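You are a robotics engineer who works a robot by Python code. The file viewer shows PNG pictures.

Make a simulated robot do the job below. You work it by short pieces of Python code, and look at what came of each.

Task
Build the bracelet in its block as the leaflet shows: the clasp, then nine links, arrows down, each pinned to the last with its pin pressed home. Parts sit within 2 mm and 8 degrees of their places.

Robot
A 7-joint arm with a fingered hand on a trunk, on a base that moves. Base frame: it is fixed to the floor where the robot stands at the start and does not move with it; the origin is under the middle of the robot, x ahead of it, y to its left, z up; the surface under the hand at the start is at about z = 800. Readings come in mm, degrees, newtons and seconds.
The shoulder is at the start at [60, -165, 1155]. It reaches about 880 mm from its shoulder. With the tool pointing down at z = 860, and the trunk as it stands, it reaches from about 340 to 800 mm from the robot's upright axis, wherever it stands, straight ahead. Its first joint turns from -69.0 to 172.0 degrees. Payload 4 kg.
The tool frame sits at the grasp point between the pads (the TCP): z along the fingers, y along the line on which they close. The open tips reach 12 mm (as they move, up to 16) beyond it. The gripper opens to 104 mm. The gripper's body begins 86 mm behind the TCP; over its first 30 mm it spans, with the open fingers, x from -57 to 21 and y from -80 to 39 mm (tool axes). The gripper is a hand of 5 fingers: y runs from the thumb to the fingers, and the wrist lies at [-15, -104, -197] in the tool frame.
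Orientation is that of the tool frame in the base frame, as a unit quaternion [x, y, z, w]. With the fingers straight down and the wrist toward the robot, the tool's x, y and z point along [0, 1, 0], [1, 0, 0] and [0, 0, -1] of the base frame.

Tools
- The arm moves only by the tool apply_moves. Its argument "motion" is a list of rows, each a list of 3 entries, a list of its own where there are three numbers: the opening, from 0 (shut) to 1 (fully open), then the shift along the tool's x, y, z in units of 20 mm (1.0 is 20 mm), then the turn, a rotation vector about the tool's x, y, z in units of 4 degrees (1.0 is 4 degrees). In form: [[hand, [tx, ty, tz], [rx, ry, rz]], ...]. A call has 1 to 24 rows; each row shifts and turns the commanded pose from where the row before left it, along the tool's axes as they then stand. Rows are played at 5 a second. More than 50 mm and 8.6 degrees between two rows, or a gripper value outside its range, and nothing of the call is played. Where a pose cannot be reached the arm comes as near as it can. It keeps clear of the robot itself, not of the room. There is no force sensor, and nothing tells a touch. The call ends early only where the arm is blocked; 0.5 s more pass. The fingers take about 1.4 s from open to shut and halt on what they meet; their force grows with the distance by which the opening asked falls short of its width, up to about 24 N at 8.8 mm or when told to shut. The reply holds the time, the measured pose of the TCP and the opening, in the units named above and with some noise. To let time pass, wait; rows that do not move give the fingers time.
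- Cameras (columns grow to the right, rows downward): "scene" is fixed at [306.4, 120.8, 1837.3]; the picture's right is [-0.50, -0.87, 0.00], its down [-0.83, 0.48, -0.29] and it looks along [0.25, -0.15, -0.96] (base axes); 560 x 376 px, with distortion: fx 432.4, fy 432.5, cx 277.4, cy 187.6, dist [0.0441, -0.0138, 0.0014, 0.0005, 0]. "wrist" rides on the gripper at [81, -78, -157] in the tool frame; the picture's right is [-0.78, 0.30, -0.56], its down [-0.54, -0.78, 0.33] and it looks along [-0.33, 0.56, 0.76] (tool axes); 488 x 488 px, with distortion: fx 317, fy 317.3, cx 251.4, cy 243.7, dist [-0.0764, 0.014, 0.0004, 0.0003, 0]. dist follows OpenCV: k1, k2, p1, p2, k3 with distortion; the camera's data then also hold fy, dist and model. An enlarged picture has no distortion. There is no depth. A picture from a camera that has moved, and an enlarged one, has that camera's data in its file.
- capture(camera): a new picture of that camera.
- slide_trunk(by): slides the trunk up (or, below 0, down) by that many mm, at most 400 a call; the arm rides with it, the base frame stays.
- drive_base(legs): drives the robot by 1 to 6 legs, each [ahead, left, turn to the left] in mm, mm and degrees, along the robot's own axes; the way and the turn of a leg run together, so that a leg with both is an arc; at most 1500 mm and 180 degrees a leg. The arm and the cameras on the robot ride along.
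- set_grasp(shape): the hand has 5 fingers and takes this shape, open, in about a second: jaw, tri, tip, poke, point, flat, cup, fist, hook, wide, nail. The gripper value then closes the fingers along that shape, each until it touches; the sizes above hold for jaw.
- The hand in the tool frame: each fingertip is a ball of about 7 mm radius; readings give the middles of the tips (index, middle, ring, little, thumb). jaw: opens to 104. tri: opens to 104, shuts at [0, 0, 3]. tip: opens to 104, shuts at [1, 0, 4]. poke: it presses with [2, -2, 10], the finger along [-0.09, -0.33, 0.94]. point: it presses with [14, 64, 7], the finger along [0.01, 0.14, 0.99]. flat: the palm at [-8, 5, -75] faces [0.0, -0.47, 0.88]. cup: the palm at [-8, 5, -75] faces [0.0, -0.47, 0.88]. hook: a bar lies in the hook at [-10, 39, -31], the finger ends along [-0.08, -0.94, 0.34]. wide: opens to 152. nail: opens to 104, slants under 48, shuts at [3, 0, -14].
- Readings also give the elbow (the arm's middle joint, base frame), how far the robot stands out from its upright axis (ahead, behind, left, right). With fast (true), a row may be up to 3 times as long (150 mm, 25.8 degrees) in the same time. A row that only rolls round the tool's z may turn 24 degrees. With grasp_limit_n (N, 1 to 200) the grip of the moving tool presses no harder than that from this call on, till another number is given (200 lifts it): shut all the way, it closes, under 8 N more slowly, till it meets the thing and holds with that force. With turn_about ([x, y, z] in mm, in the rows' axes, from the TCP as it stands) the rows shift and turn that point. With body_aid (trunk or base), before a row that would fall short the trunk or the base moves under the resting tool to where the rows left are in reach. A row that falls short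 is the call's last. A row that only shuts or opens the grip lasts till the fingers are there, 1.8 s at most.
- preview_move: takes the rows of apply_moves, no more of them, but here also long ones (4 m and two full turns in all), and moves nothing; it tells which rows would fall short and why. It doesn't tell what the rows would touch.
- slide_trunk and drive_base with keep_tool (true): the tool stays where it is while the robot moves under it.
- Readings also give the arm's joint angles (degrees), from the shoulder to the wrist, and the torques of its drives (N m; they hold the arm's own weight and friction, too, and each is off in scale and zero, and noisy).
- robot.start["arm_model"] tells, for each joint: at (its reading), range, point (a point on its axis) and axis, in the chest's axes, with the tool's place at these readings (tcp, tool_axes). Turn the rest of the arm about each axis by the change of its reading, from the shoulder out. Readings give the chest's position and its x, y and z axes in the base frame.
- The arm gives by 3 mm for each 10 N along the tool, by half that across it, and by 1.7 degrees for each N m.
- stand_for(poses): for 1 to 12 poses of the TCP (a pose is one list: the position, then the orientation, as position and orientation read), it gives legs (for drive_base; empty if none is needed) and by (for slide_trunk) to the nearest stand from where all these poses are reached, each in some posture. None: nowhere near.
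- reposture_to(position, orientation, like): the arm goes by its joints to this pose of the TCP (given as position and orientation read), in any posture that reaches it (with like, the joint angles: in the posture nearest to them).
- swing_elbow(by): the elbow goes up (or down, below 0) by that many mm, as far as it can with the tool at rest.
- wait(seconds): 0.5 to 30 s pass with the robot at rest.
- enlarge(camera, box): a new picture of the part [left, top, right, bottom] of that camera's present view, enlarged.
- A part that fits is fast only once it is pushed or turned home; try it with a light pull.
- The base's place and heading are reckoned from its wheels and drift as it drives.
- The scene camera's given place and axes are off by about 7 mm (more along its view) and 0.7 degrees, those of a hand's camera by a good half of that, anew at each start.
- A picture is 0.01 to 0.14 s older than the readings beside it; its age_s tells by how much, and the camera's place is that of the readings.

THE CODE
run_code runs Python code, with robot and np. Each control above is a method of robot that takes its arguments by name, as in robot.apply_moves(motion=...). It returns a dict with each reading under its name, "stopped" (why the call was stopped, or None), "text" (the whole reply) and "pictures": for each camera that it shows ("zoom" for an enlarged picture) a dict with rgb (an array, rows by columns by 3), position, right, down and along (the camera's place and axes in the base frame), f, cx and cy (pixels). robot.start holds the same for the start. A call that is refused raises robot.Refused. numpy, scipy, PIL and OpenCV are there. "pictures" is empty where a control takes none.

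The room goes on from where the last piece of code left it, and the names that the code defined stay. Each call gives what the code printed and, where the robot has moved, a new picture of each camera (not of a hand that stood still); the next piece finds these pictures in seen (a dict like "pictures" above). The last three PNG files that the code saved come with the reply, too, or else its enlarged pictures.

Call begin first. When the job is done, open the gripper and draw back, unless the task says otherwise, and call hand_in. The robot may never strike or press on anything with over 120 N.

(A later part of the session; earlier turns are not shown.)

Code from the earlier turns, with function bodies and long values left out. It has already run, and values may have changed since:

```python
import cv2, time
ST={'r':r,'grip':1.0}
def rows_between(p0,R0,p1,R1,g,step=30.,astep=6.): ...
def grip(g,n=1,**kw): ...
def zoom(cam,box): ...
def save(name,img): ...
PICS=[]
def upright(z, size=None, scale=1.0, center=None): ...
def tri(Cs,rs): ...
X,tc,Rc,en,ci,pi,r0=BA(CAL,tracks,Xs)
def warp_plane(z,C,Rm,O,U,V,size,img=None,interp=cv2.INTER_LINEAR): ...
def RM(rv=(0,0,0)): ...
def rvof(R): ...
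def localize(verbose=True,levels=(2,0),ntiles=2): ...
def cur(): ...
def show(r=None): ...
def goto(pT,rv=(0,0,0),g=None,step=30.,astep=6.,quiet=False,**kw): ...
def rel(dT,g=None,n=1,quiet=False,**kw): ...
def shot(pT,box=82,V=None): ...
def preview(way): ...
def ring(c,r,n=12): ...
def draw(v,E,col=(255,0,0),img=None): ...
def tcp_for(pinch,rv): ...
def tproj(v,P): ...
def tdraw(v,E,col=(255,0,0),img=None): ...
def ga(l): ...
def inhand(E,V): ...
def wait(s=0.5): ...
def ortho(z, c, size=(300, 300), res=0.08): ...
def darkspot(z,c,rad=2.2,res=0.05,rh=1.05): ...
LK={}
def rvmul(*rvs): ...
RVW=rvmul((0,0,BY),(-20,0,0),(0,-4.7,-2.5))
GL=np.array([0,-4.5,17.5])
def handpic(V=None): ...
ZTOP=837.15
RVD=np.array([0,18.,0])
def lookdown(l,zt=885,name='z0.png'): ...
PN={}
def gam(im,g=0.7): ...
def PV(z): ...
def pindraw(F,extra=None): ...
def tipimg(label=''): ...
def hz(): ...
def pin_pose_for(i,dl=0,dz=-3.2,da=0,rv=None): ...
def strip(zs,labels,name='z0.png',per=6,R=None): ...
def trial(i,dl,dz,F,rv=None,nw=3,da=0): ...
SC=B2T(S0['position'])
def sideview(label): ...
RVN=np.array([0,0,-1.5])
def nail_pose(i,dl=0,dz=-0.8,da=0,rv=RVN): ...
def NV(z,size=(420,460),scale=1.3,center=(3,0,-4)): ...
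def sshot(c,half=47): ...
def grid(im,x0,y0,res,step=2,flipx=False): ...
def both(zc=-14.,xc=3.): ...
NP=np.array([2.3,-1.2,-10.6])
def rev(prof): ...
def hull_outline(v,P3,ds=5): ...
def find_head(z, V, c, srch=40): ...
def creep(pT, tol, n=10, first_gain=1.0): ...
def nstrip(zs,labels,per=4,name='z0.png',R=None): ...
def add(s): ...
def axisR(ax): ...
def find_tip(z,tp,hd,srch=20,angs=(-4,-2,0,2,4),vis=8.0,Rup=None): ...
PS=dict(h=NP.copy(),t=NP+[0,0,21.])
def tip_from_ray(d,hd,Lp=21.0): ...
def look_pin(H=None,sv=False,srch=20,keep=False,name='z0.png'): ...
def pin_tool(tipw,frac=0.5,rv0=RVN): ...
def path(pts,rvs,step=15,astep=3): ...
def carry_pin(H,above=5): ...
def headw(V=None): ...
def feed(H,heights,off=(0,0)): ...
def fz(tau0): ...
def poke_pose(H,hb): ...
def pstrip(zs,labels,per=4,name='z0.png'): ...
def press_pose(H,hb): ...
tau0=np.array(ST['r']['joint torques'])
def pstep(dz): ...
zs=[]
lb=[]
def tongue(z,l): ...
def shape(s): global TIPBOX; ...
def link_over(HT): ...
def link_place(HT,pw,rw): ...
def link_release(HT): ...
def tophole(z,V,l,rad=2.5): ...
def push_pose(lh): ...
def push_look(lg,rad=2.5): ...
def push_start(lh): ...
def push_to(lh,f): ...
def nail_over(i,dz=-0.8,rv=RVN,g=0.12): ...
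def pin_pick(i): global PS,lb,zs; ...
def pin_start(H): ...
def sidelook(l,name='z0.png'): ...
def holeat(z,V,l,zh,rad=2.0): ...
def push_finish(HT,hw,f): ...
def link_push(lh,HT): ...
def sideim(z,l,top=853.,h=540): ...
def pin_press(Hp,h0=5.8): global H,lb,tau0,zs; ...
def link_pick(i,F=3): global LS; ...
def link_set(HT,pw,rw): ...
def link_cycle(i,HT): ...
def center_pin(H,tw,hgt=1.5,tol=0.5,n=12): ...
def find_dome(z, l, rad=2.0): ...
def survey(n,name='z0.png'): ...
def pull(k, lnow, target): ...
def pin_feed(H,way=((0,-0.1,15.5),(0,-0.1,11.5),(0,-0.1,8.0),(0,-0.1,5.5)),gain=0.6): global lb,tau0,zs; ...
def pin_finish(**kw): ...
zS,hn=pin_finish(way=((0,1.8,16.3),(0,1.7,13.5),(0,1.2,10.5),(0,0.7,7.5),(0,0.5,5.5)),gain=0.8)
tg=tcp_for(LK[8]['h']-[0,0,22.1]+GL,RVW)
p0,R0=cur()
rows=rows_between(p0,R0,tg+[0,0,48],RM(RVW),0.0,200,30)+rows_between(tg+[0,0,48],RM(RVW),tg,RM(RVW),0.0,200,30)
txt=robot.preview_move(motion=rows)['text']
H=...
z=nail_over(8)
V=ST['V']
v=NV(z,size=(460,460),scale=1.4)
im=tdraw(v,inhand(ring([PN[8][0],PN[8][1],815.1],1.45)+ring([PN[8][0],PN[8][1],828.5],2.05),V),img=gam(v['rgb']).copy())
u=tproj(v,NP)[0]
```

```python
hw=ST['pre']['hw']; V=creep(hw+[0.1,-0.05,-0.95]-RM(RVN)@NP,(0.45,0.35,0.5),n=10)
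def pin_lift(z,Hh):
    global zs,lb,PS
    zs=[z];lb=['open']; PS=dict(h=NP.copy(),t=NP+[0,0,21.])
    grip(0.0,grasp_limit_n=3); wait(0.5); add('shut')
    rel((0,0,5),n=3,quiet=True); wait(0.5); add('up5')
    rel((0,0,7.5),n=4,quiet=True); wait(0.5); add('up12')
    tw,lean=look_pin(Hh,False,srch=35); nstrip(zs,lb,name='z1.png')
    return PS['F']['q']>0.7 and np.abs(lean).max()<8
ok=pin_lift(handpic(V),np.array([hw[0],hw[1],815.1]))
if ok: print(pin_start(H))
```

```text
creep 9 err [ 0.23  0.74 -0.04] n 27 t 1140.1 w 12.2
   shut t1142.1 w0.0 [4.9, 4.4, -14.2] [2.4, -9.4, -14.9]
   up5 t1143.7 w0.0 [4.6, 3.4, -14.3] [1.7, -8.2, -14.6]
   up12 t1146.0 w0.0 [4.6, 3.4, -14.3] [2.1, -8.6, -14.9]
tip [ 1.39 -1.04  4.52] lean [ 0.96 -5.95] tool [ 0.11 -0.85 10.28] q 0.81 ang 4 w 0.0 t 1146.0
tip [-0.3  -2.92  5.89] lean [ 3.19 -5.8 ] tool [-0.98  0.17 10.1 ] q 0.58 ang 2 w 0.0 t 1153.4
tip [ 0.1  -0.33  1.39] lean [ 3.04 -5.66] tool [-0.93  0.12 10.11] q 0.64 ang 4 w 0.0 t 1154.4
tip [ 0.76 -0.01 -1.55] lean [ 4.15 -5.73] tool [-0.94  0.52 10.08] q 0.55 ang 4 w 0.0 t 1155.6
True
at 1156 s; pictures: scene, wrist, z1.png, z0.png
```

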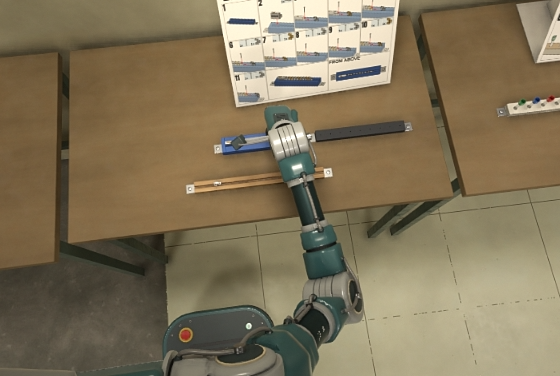

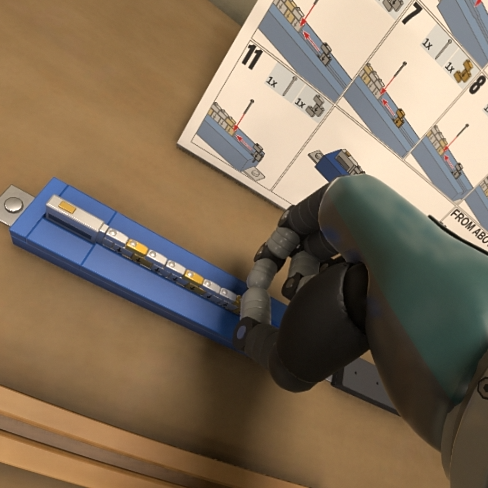

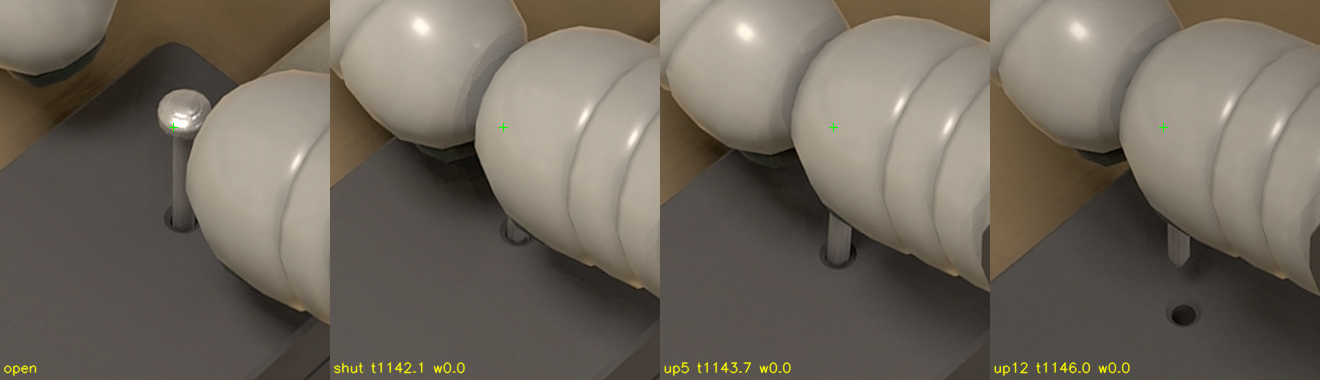

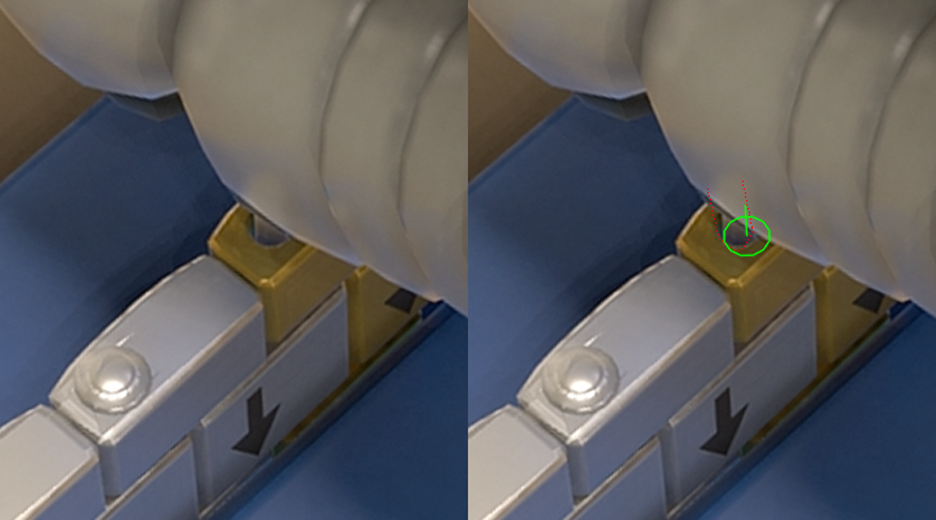

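```python
print(headw()-H)
zS,hn=pin_finish(way=((-0.7,1.7,16.5),(-0.6,1.5,13.5),(-0.4,1.1,10.5),(-0.2,0.7,7.5),(-0.1,0.5,5.5)),gain=0.8)
```

```text
[-0.76  2.09 19.29]
(-0.7 2.3 h16.7 F1) (-0.5 1.7 h14.2 F3) (-1.4 0.9 h10.1 F1) (0.4 0.9 h8.2 F2) (0.1 0.7 h6.8 F5)
head [ 0.56 -0.6   5.57] on axis [-0.04 -0.04  6.75] q 0.90
creep 0 err [ 0.1  -0.24 -0.3 ] n 134 t 1168.2 w 0.2
(0.1 0.0 h8.1 F-0) (-0.7 0.5 h7.0 F3) (0.6 0.5 h5.9 F6) (0.5 0.0 h2.4 F5) (0.2 -0.1 h1.1 F6) (0.2 -0.0 h-0.3 F8) (0.5 -0.1 h-0.6 F10)
next tongue [660.84 176.2  830.7 ] q 1.22
at 1180 s; pictures: scene, wrist, z1.png, z0.png
```

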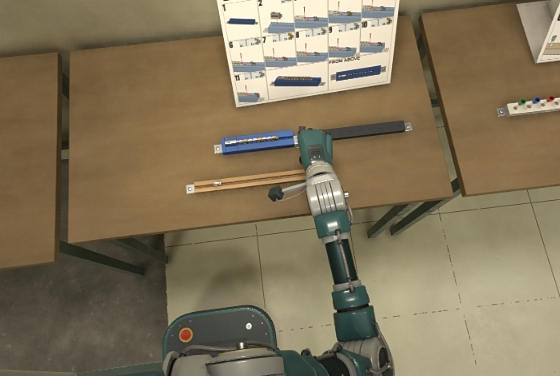

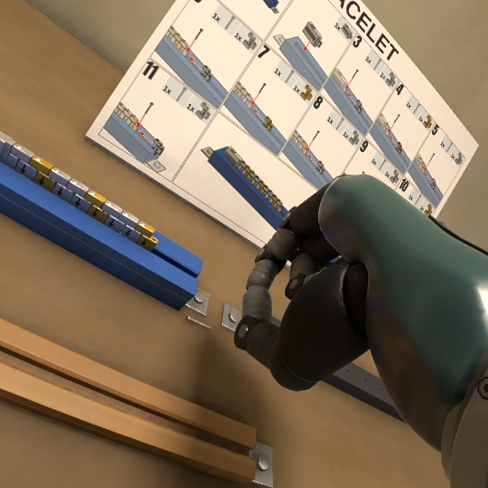

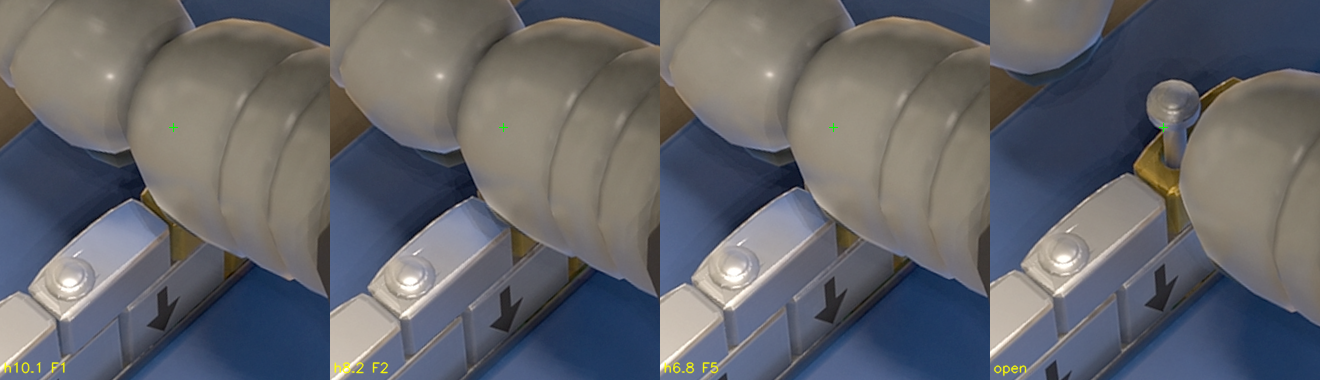

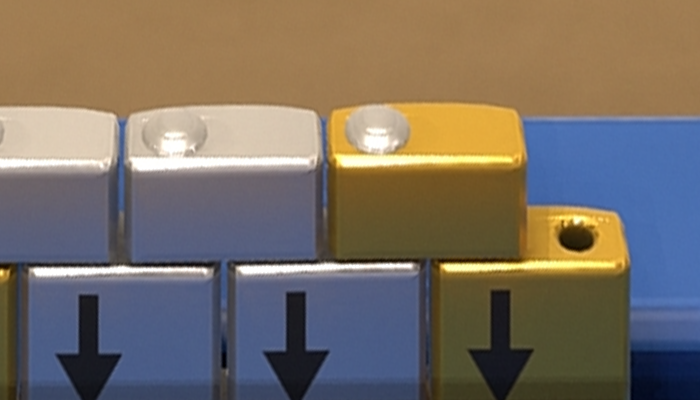

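```python
H=link_cycle(7,hn[1]); print(ST['r']['joint angles'])
if H is not None:
    H9=H.copy(); c=np.array([639.5,116,802.5]); pT=c-RM(RVD)@tc; pT[2]=880
    goto(pT,RVD,quiet=True); wait(0.5); V=localize(); zd1=shot(c)
    save('z1.png',ortho(zd1,c,(800,500),0.06))
```

```text
creep 0 err [-0.43  0.06 -0.35] n 118 t 1189.5 w 13.6
 linkfit shift [-1.33  0.22 -0.3 ] rot [-0.21 -0.39  0.24] q [0.14, 0.215]
link [558.62 343.86 814.71] rot [-0.22 -0.4   0.53]
link [660.39 167.78 833.38] da -0.55 rot [ 0.46 -1.24  0.27] slip [-2.58  0.53 -0.65] w 0.1 t 1196.5
link [660.05 166.05 824.35] da -0.89 rot [ 0.57 -1.16  0.26] slip [-2.56  0.53 -0.64] w 0.1 t 1197.7
link [660.86 166.76 819.17] da -0.08 rot [0.34 0.13 0.22] slip [-2.38  0.54 -0.62] w 0.1 t 1199.0
link [660.65 165.65 815.92] da -0.30 rot [-0.26  0.19  0.21] slip [-2.4   0.38 -0.53] w 0.1 t 1200.0
hole [660.7  165.35 837.15] q 0.23 finger [661.17 140.35 833.13] gap 25.0 t 1208.0
tongue [661.09 176.15 830.7 ] q 0.22
hole [659.87 170.04 837.15] q 0.21 finger [661.63 149.2  833.02] gap 20.8 t 1210.1
hole [659.2  174.79 837.15] q 0.24 finger [661.16 154.67 833.04] gap 20.1 t 1212.1
hole [659.09 175.94 837.15] q 0.24 finger [661.22 155.87 833.37] gap 20.1 t 1213.2
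LOC [687.78 100.13 885.89] rv [ 0.02 18.03  0.11] n 141 sd [0.02 0.03 0.06] vs prior [-0.18  1.   -0.44] res 0.10
H [660.89 176.05 837.15] q 0.81 next [660.8 163.8 830.7] q 1.04
[37.2, 31.7, -11.8, 68.9, 33.5, -84.1, -1.3]
LOC [668.3   38.29 878.95] rv [ 0.01 18.05  0.08] n 131 sd [0.02 0.03 0.08] vs prior [ 0.42  1.06 -0.68] res 0.07
at 1223 s; pictures: scene, wrist, z0.png, z1.png
```

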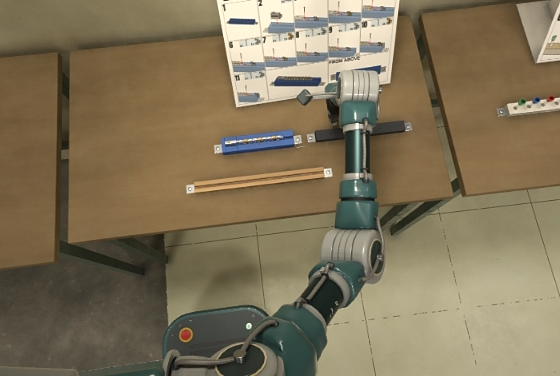

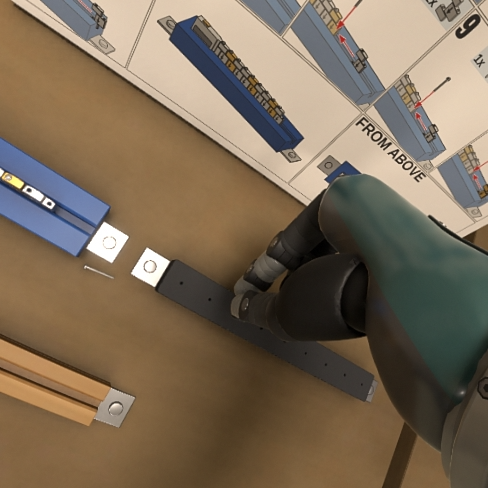

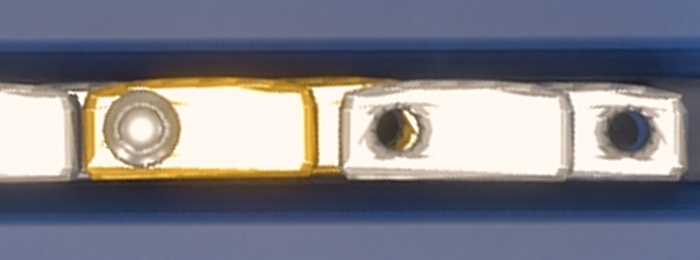

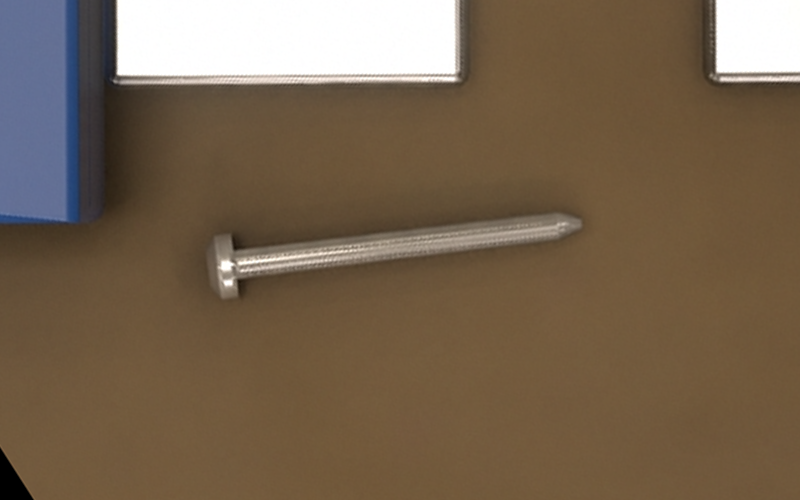

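```python
va=ortho(PICS[52],(640.82,117.88,802),(700,600),0.1)
def orthopt(z,c,size,res,u,v):
    P=np.array([c[0]-(v-(size[1]-1)/2)*res,c[1]-(u-(size[0]-1)/2)*res,c[2]]); return z['C'],P-z['C']
for n,a,b in [('head',(271,318.5),(238,266)),('tip',(480,299.5),(582,224)),('tab corner',(409,212),(466,80))]:
    r1=orthopt(PICS[52],(640.82,117.88,802),(700,600),0.1,*a); r2=orthopt(zd1,(639.5,116,802.5),(800,500),0.06,*b); print(n,tri([r1[0],r2[0]],[r1[1],r2[1]]))
shape('nail'); grip(0.1); grip(0.0,grasp_limit_n=3)
Pt=np.array([600,120,1080.]); yd=(SC-Pt)/np.linalg.norm(SC-Pt); xd=np.array([0,1.,0]); xd-=yd*(xd@yd); xd/=np.linalg.norm(xd); rvs=rvof(np.stack([xd,yd,np.cross(xd,yd)],1)); print(rvs)
preview([((600,120,980),(0,0,0)),(Pt,rvs)])
```

```text
head [638.52 125.71 802.95]
tip [641.02 104.9  801.57]
tab corner [649.69 111.95 801.75]
[  -7.59 -115.55    4.77]
every row is in reach
fingertips at the last pose, as now bent (base frame): [[588.0, -114.0, 1078.0], [557.0, -116.0, 1057.0], [544.0, -128.0, 1052.0], [535.0, -136.0, 1050.0], [590.0, -118.0, 1066.0]]
at 1229 s; pictures: scene, wrist
```

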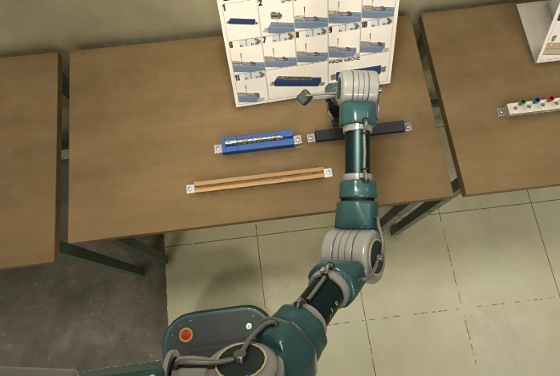

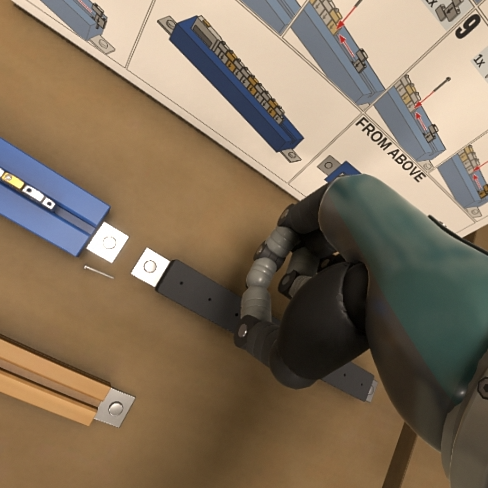

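```python
shape('tip')
hw,f=push_start(176.0)
```

```text
hole [660.84 175.75 837.15] q 0.23 finger [662.12 149.76 832.69] gap 26.0 t 1237.0
at 1237 s; pictures: scene, wrist, z0.png
```

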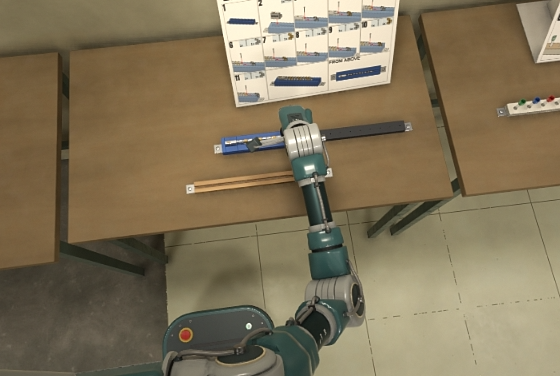

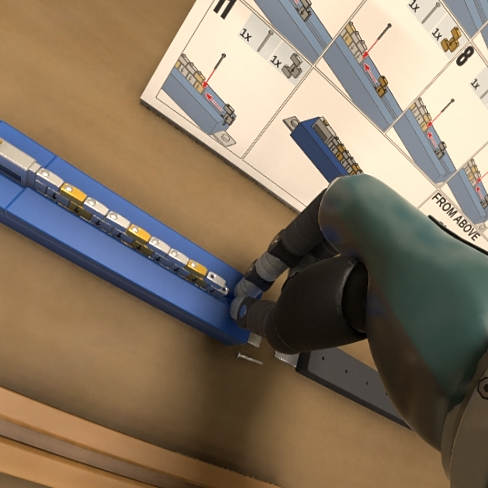

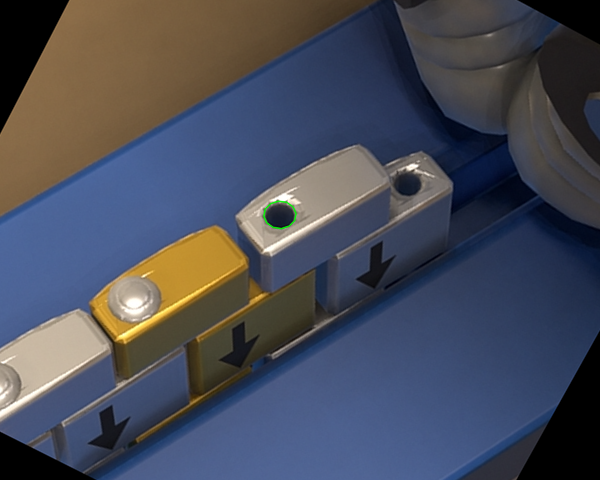

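```python
push_to(174.5,f); hw,f=push_look(176.0,2.0)
```

```text
hole [660.84 175.8  837.15] q 0.23 finger [661.75 152.69 832.68] gap 23.1 t 1238.4
at 1238 s; pictures: scene, wrist, z0.png
```

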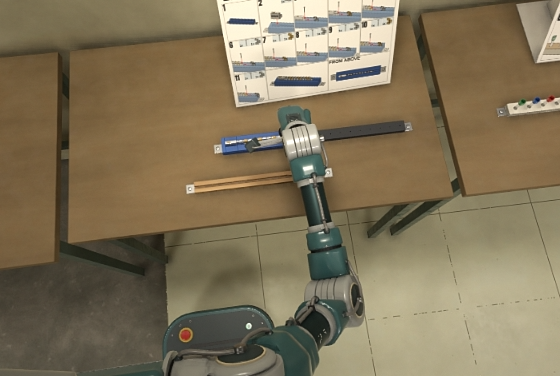

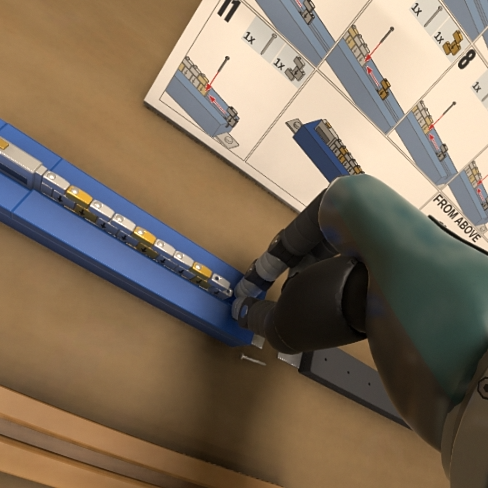

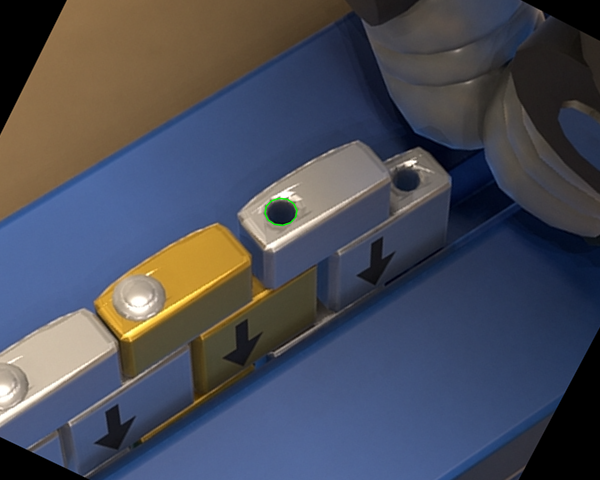

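```python
rel((0.4*(ga(f[1])-f[0]),1.5,0),quiet=True); wait(0.5); hw,f=push_look(176.2,2.0)
for k in range(5):
    e=176.95-hw[1]
    if e<0.2: break
    gap=hw[1]-f[1]; d=max(0.4,e*0.7+max(0,gap-21.6))
    rel((0.3*(ga(f[1])-f[0]),d,0.4*(832.7-f[2])),quiet=True); wait(0.5); hw,f=push_look(min(177,hw[1]+d),2.0)
    if hw[1]-f[1]<20.3: print('stopped'); break
```

```text
hole [660.59 176.5  837.15] q 0.23 finger [661.45 154.73 832.67] gap 21.8 t 1239.4
hole [660.54 176.73 837.15] q 0.23 finger [661.33 154.91 832.63] gap 21.8 t 1240.4
hole [659.63 177.44 837.15] q 0.24 finger [660.48 155.81 832.69] gap 21.6 t 1241.4
at 1241 s; pictures: scene, wrist, z0.png
```

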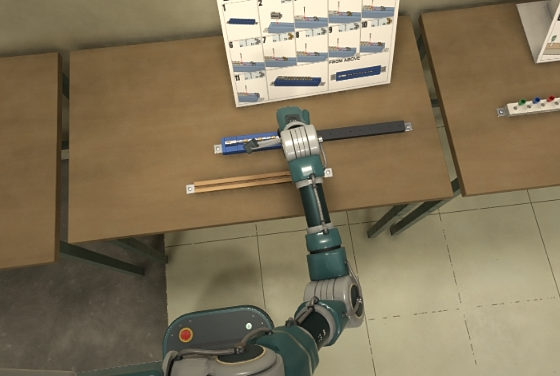

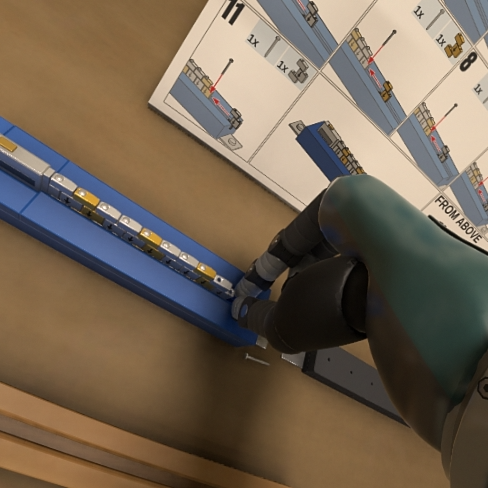

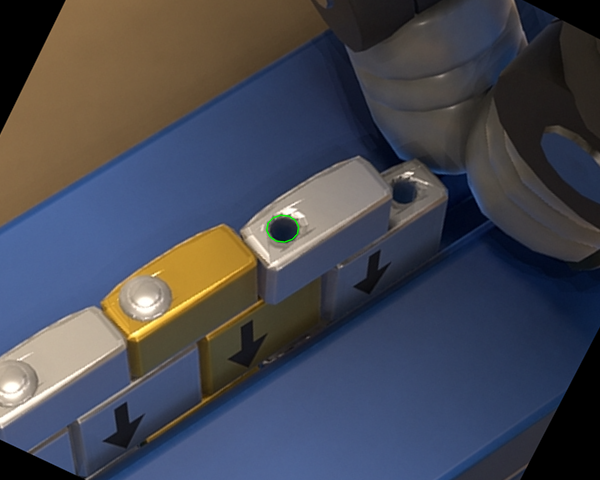

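```python
rel((0.5,-3,0),quiet=True); rel((0,-1,30),n=2,quiet=True)
HT=177.1
z=lookdown(HT); h,q=darkspot(z,(ga(HT),HT,ZTOP)); h2,q2=darkspot(z,(ga(HT-12),HT-12,830.7)); print('H',h,'q %.2f'%q,'next',h2,'q %.2f'%q2, 'ga',ga(HT))
print(find_dome(z,189.0),find_dome(z,201.0))
save('z0.png',gam(ortho(z,(ga(HT),HT+6,ZTOP),(900,300),0.05),0.7))
```

```text
LOC [690.12  99.61 884.76] rv [ 0.09 18.19  0.04] n 139 sd [0.01 0.03 0.05] vs prior [-1.19  0.41 -0.03] res 0.03
H [661.04 177.3  837.15] q 1.09 next [661.15 165.35 830.7 ] q 1.01 ga 660.8851228389026
(array([660.82, 189.16, 837.35]), 0.987319827079773) (array([660.72, 201.  , 837.35]), 0.9999998211860657)
at 1244 s; pictures: scene, wrist, z0.png
```

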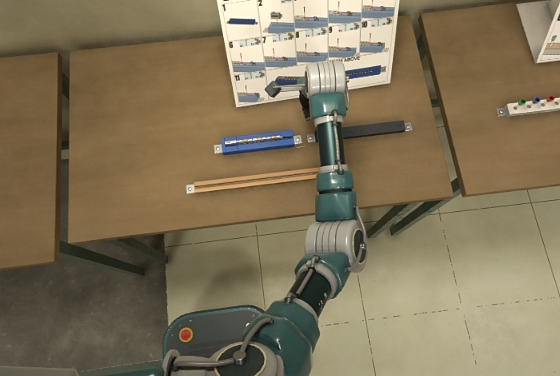

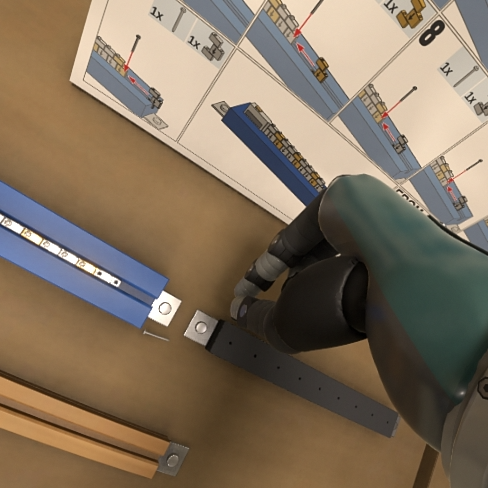

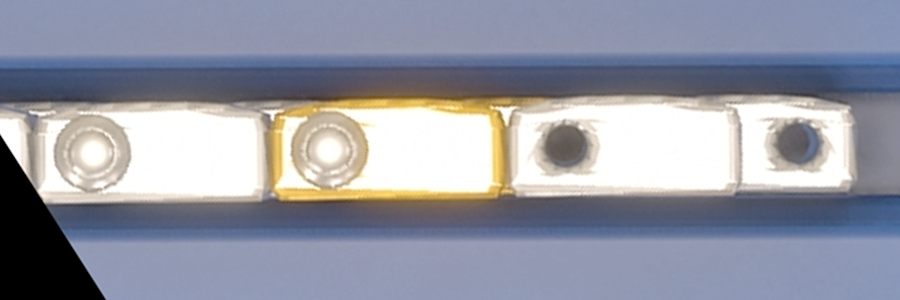

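```python
H9=np.array([661.0,177.3,ZTOP]); H=H9.copy()
shape('nail'); grip(0.12,grasp_limit_n=3)
goto((610,-20,850),(0,0,0),quiet=True); wait(0.5); V=localize()
def wgrid(zc=-9.5,xc=3.,res=0.05,lab=''):
    w=hz(); b=grid(gam(warp_plane(w,tc,Rc,np.array([xc-8,-11,zc]),np.array([0,res,0]),np.array([res,0,0]),(400,340),interp=cv2.INTER_CUBIC),0.6),-11,xc-8,res).copy()
    cv2.putText(b,lab,(3,335),0,0.5,(255,255,0),1,cv2.LINE_AA); return b
ims=[]
for g in (0.08,0.04,0.02,0.0):
    grip(0.14); grip(g); wait(0.5); r=ST['r']; print(g,r['grip_width'],r['fingertips'][0],r['fingertips'][4]); ims.append(wgrid(lab='g%.3f'%g))
save('z0.png',np.vstack([np.hstack(ims[:2]),np.hstack(ims[2:])]))
```

```text
LOC [608.9  -20.15 848.8 ] rv [ 0.26 -0.07 -0.08] n 157 sd [0.05 0.08 0.11] vs prior [-0.43  0.87 -0.75] res 0.07
0.08 8.6 [3.1, 11.6, -13.7] [3.8, -12.7, -14.5]
0.04 5.7 [3.5, 9.5, -13.8] [3.0, -10.2, -15.0]
0.02 1.4 [4.4, 8.1, -12.2] [2.8, -9.5, -15.9]
0.0 0.0 [4.6, 4.1, -12.8] [2.5, -7.8, -14.7]
at 1260 s; pictures: scene, wrist, z0.png
```

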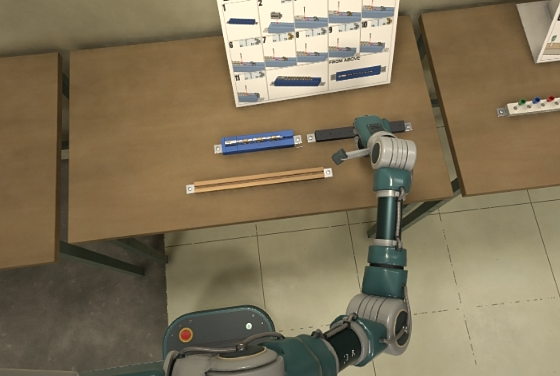

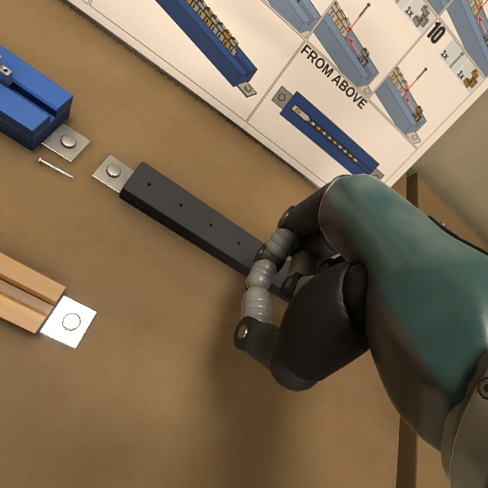

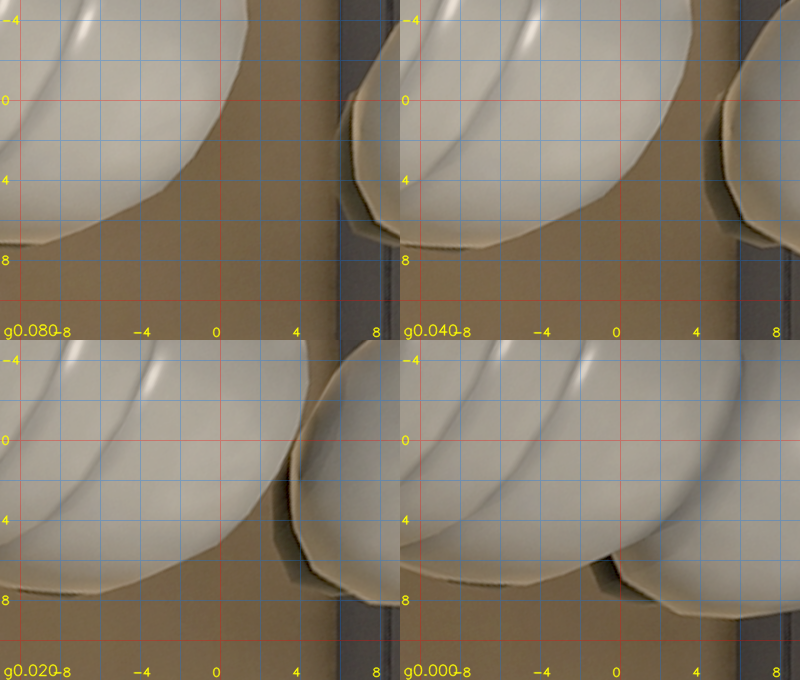

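```python
PH=np.array([638.52,125.71,802.95]); PT=np.array([641.02,104.9,801.57]); ZT=801.0
NB=np.array([3.0,-0.4,-7.6])   # middle between the open nails, at the index nail's underside
rvp=rvmul((0,0,-25),(0,-2,0))
gp=PT+(PH-PT)*5.8/21; gp[2]=ZT
def tpose(pt,rv,h=0,P=NB): return np.array(pt,float)+[0,0,h]-RM(rv)@P
grip(0.14); grip(0.06,grasp_limit_n=5)
preview([(tpose(gp,rvp,50),rvp),(tpose(gp,rvp,0),rvp)])
goto(tpose(gp,rvp,55),rvp,quiet=True); goto(tpose(gp,rvp,22),rvp,step=15,quiet=True); wait(0.5); V=localize()
goto(tpose(gp,rvp,8),rvp,step=7,quiet=True); wait(0.5); V=localize()
def pinview(V,E=None,name='z0.png',c=None):
    z=shot(V['p']+V['R']@np.array([6,0,-6.]) if c is None else c,box=90); v=upright(z,size=(700,600),scale=1.4); v['rgb']=gam(v['rgb'],0.7)
    im=v['rgb'] if E is None else draw(v,E,(0,255,0))
    save(name,im); return z
z=pinview(V,[(PH,PT),(gp,gp+[0,0,8.])])
print(V['p']+V['R']@NB-gp)
```

```text
every row is in reach
fingertips at the last pose, as now bent (base frame): [[639.0, -152.0, 807.0], [621.0, -150.0, 841.0], [606.0, -159.0, 849.0], [597.0, -165.0, 856.0], [626.0, -139.0, 809.0]]
LOC [639.5  107.68 813.68] rv [ -0.43  -2.03 -24.97] n 168 sd [0.03 0.02 0.06] vs prior [ 0.5   1.37 -0.41] res 0.04
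LOC [639.4  107.29 801.33] rv [ -0.42  -2.03 -24.97] n 150 sd [0.04 0.02 0.06] vs prior [ 0.23  0.65 -0.86] res 0.04
[-0.27 -0.36  7.91]
at 1267 s; pictures: scene, wrist, z0.png
```

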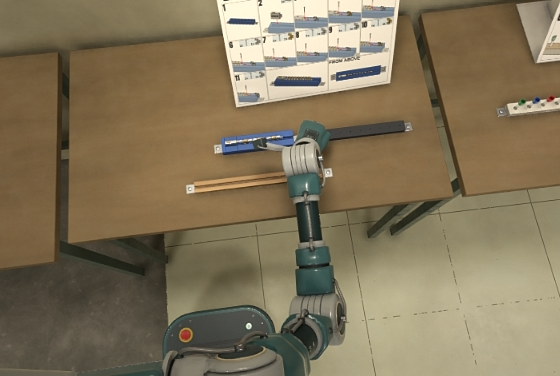

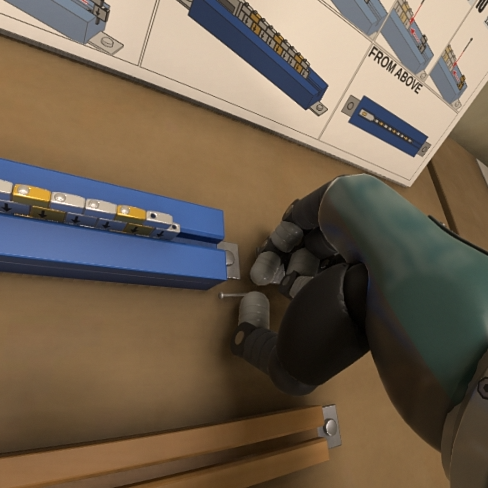

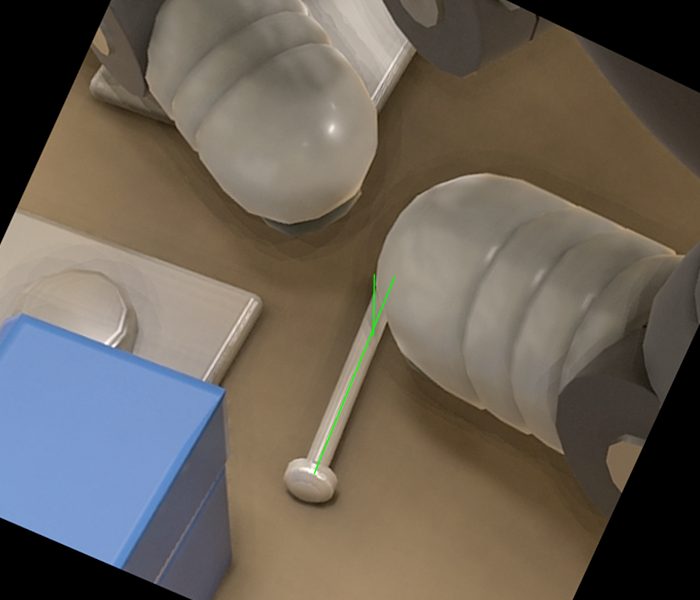

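```python
def nh(V=None):
    V=V or ST['V']; return V['p']+V['R']@NB
e=gp+[0,0,2.5]-nh(); rel(e,n=3,quiet=True); wait(0.5); V=localize(verbose=False); print(nh()-gp); tau0=np.array(ST['r']['joint torques'])
for k in range(4):
    e=gp+[0,0,-0.9]-nh()
    if e[2]>-0.35: break
    rel((e[0]*0.5,e[1]*0.5,max(e[2],-2.0)),n=2,quiet=True); wait(0.5); V=localize(verbose=False); print(nh()-gp,'F %.1f'%fz(tau0),ST['r']['fingertips'][0],ST['r']['fingertips'][4])
    if fz(tau0)>6: break
z=pinview(V,[(PH,PT)])
```

```text
[-0.21  0.13  2.36]
[-0.14  0.41  0.3 ] F 0.1 [3.9, 10.4, -13.1] [2.3, -10.9, -15.2]
[-0.13 -0.17 -0.09] F 1.3 [3.5, 9.9, -13.3] [2.3, -10.9, -15.2]
[-0.26  0.17 -0.39] F 3.7 [4.0, 11.0, -13.7] [2.1, -10.6, -14.7]
[ 0.59 -0.3  -0.18] F 3.6 [2.4, 10.3, -13.1] [2.1, -10.6, -14.7]
at 1273 s; pictures: scene, wrist, z0.png
```

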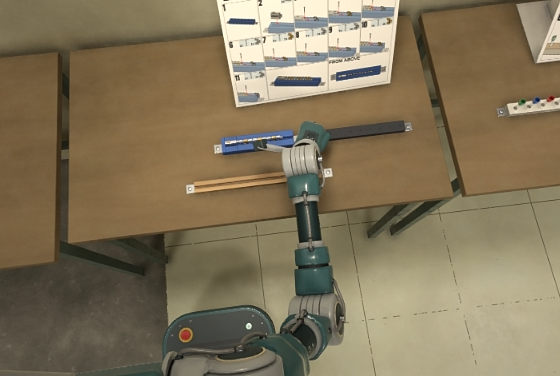

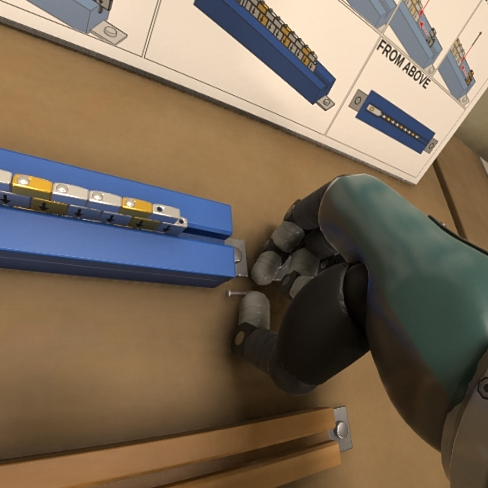

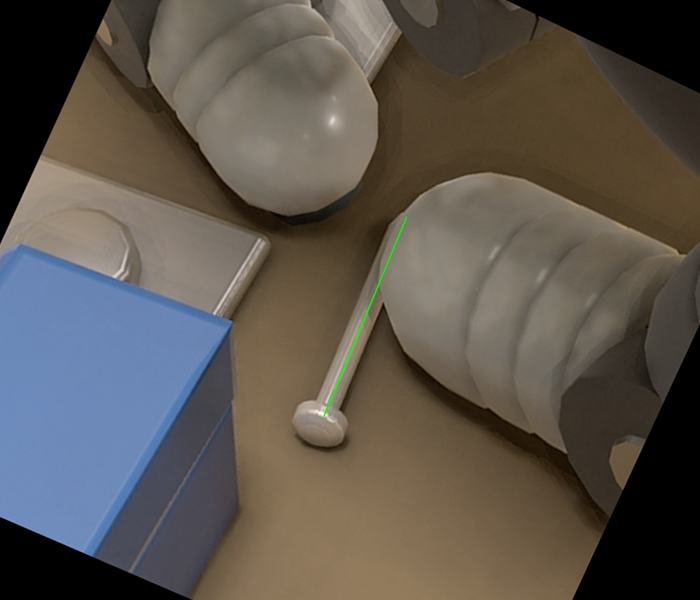

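```python
grip(0.0,grasp_limit_n=5); wait(0.5); V=localize(verbose=False); print(nh()-gp,'F %.1f'%fz(tau0)); show()
z=pinview(V,[(PH,PT)])
```

```text
[ 1.18 -0.92 -0.13] F 4.2
t 1273.8 T [640.1  105.69 794.08] rv [ -0.35  -2.19 -25.17] w 0.2 tips [3.3, 4.9, -13.7] [3.0, -6.6, -14.9] stop None
at 1274 s; pictures: scene, wrist, z0.png
```

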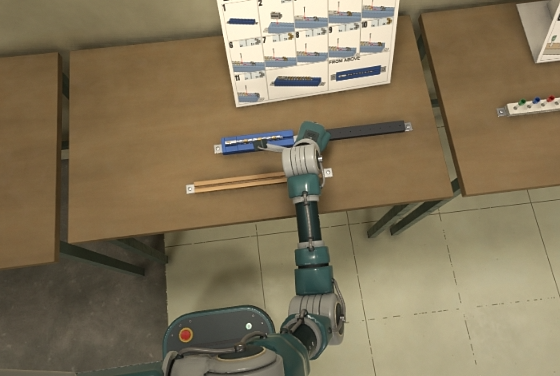

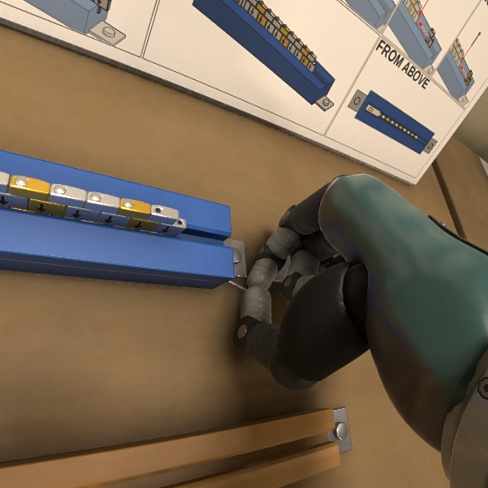

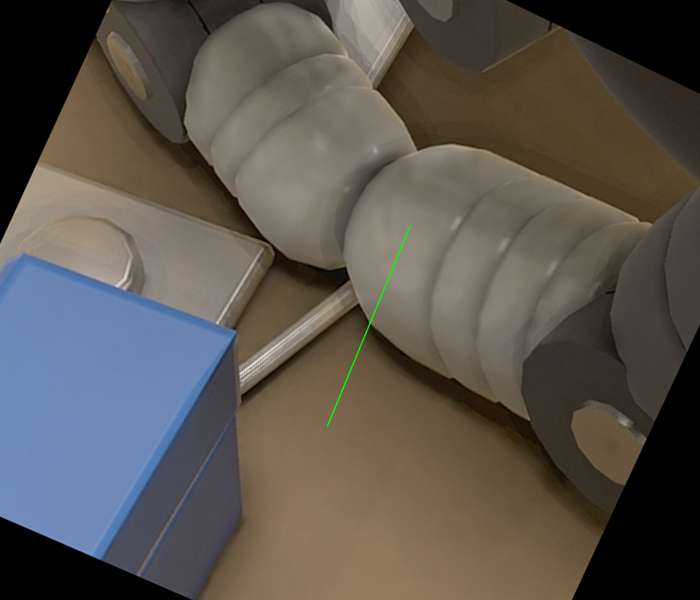

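```python
rel((0,0,8),n=2,quiet=True); rel((-14,-4,3),n=3,quiet=True); wait(0.5); V=localize(verbose=False); print(nh()-gp); show()
z=pinview(V)
```

```text
[-12.98  -3.45   9.02]
t 1276.3 T [625.54 102.89 802.57] rv [ -0.44  -2.12 -24.91] w 0.2 tips [3.5, 4.2, -12.7] [2.6, -7.6, -15.4] stop None
at 1276 s; pictures: scene, wrist, z0.png
```

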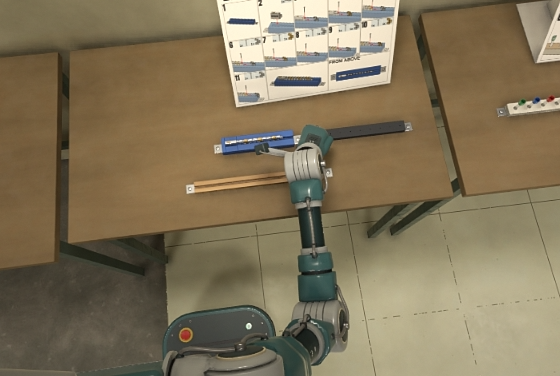

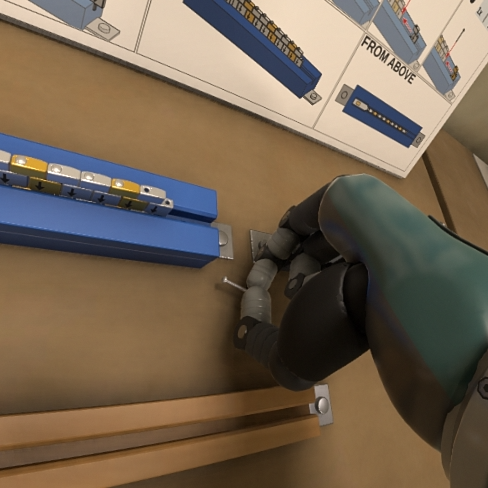

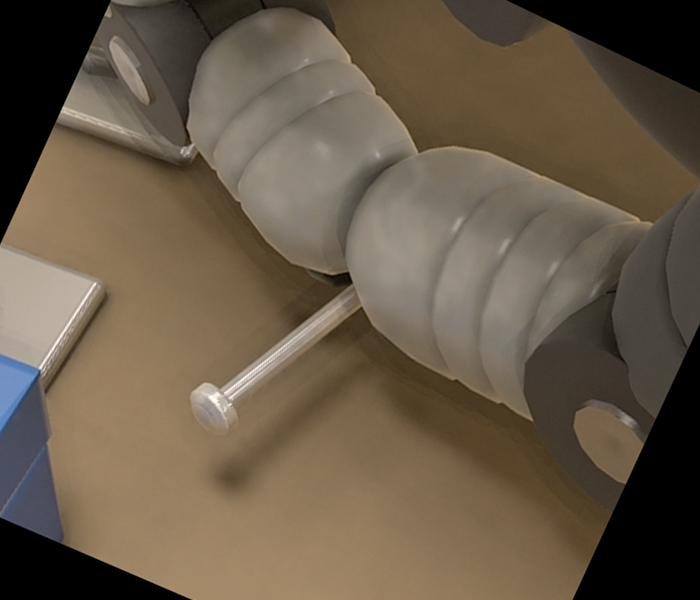

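```python
def tgrid(zc=-8.7,x0=-6,y0=-12,res=0.05,size=(480,680),lab=''):
    w=zoom('wrist',[190,230,300,340]); b=grid(gam(warp_plane(w,tc,Rc,np.array([x0,y0,zc]),np.array([0,res,0]),np.array([res,0,0]),size,interp=cv2.INTER_CUBIC),0.7),y0,x0,res).copy()
    cv2.putText(b,lab,(3,size[1]-5),0,0.5,(255,255,0),1,cv2.LINE_AA); return b
save('z0.png',tgrid())
P0=np.array([590,-30,800.])
for yaw in (45,70,90,110,-60,-90,-110,-130,-155):
    p0,R0=cur(); rows=rows_between(p0,R0,P0,RM((0,0,-25)),0,200,30)+rows_between(P0,RM((0,0,-25)),P0,RM((0,0,yaw)),0,200,15)
    print(yaw,robot.preview_move(motion=rows)['text'].split('\n')[0][:300])
print(ST['r']['joint angles'],[j['range'] for j in robot.start['arm_model']['joints']] if 'joints' in robot.start['arm_model'] else robot.start['arm_model'])
```

```text
45 every row is in reach
70 every row is in reach
90 would fall short: row 9 (row 9: the arm is stretched; short by 3.0 mm and 14.0 degrees; the last pose is in reach with the trunk moved by -100.0 mm; with body_aid the robot looks for a place from which the rows are in reach)
110 would fall short: row 8, 9, 10 (row 8: the arm is stretched; short by 1.0 mm and 6.0 degrees; the last pose is in reach with the trunk moved by -150.0 mm; with body_aid the robot looks for a place from which the rows are in reach)
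-60 every row is in reach
-90 every row is in reach
-110 every row is in reach
-130 every row is in reach
-155 every row is in reach
[7.1, 22.6, 1.5, 91.9, 5.3, -64.0, 27.3] {'at': [32.54, 130.47, -38.9, 131.55, 103.13, -33.85, 21.09], 'range': [[-66.0, 170.0], [-23.0, 147.0], [-147.0, 147.0], [2.0, 144.0], [-164.0, 164.0], [-115.0, 115.0], [-172.0, 172.0]], 'point': [[59.5, -90.9, 0.3], [59.5, -160.9, 0.5], [23.9, -238.3, 56.6], [-41.0, -427.0, 187.8], [59.5, -423.5, 160.2], [258.7, -380.3, 83.8], [291.8, -380.6, 39.9]], 'axis': [[0.0, -1.0, 0.0036], [-0.8428, -0.0019, -0.5383], [-0.3494, -0.7588, 0.5497], [0.2105, 0.5081, 0.8352], [0.915, 0.1983, -0.3513], [0.2873, -0.9317, 0.2223], [0.6022, -0.0048, -0.7983]], 'slides': [False, False, False, False, False, False, False], 'tcp': [363.2, -366.5, -113.5], 'tool_axes': [[-0.0001, 1.0, -0.0061], [1.0, 0.0001, 0.0005], [0.0005, -0.0061, -1.0]]}
at 1276 s; pictures: scene, wrist, z0.png
```

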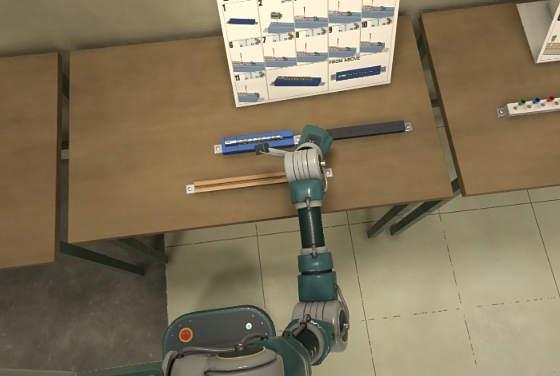

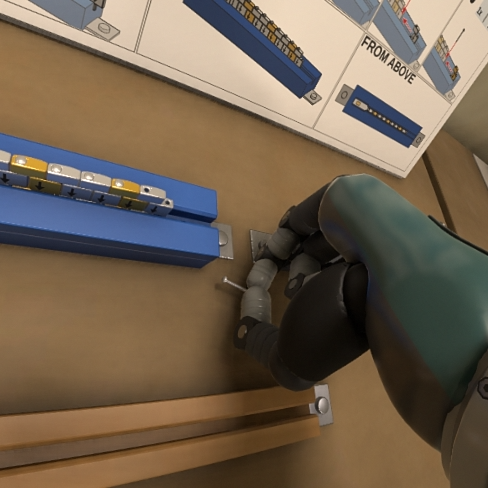

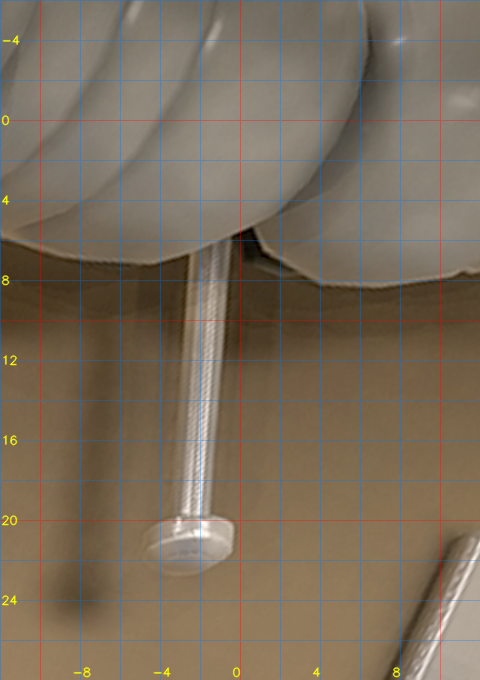

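```python
P0=np.array([588,-30,809.])
r=path([[612,90,809],P0],[rvp,rvp],step=15); wait(0.5); V=localize()
rvl=rvmul((0,0,-150),(0,-2,0))
r=path([P0],[rvl],astep=4); wait(0.5); show(); print(ST['r']['joint angles'],ST['r']['elbow'] if 'elbow' in ST['r'] else '')
save('z0.png',tgrid())
```

```text
LOC [588.14 -31.48 808.99] rv [ -0.44  -1.54 -24.87] n 22 sd [0.21 0.15 0.24] vs prior [0.82 1.23 0.12] res 0.06
t 1287.5 T [588.53 -32.63 809.05] rv [  -1.95   -0.8  -150.03] w 0.2 tips [3.5, 4.2, -12.7] [2.7, -7.4, -15.6] stop None 
[47.8, 15.7, 26.3, 33.4, -42.4, -103.3, 121.0] [431.4, 13.9, 1067.8]
at 1288 s; pictures: scene, wrist, z0.png
```

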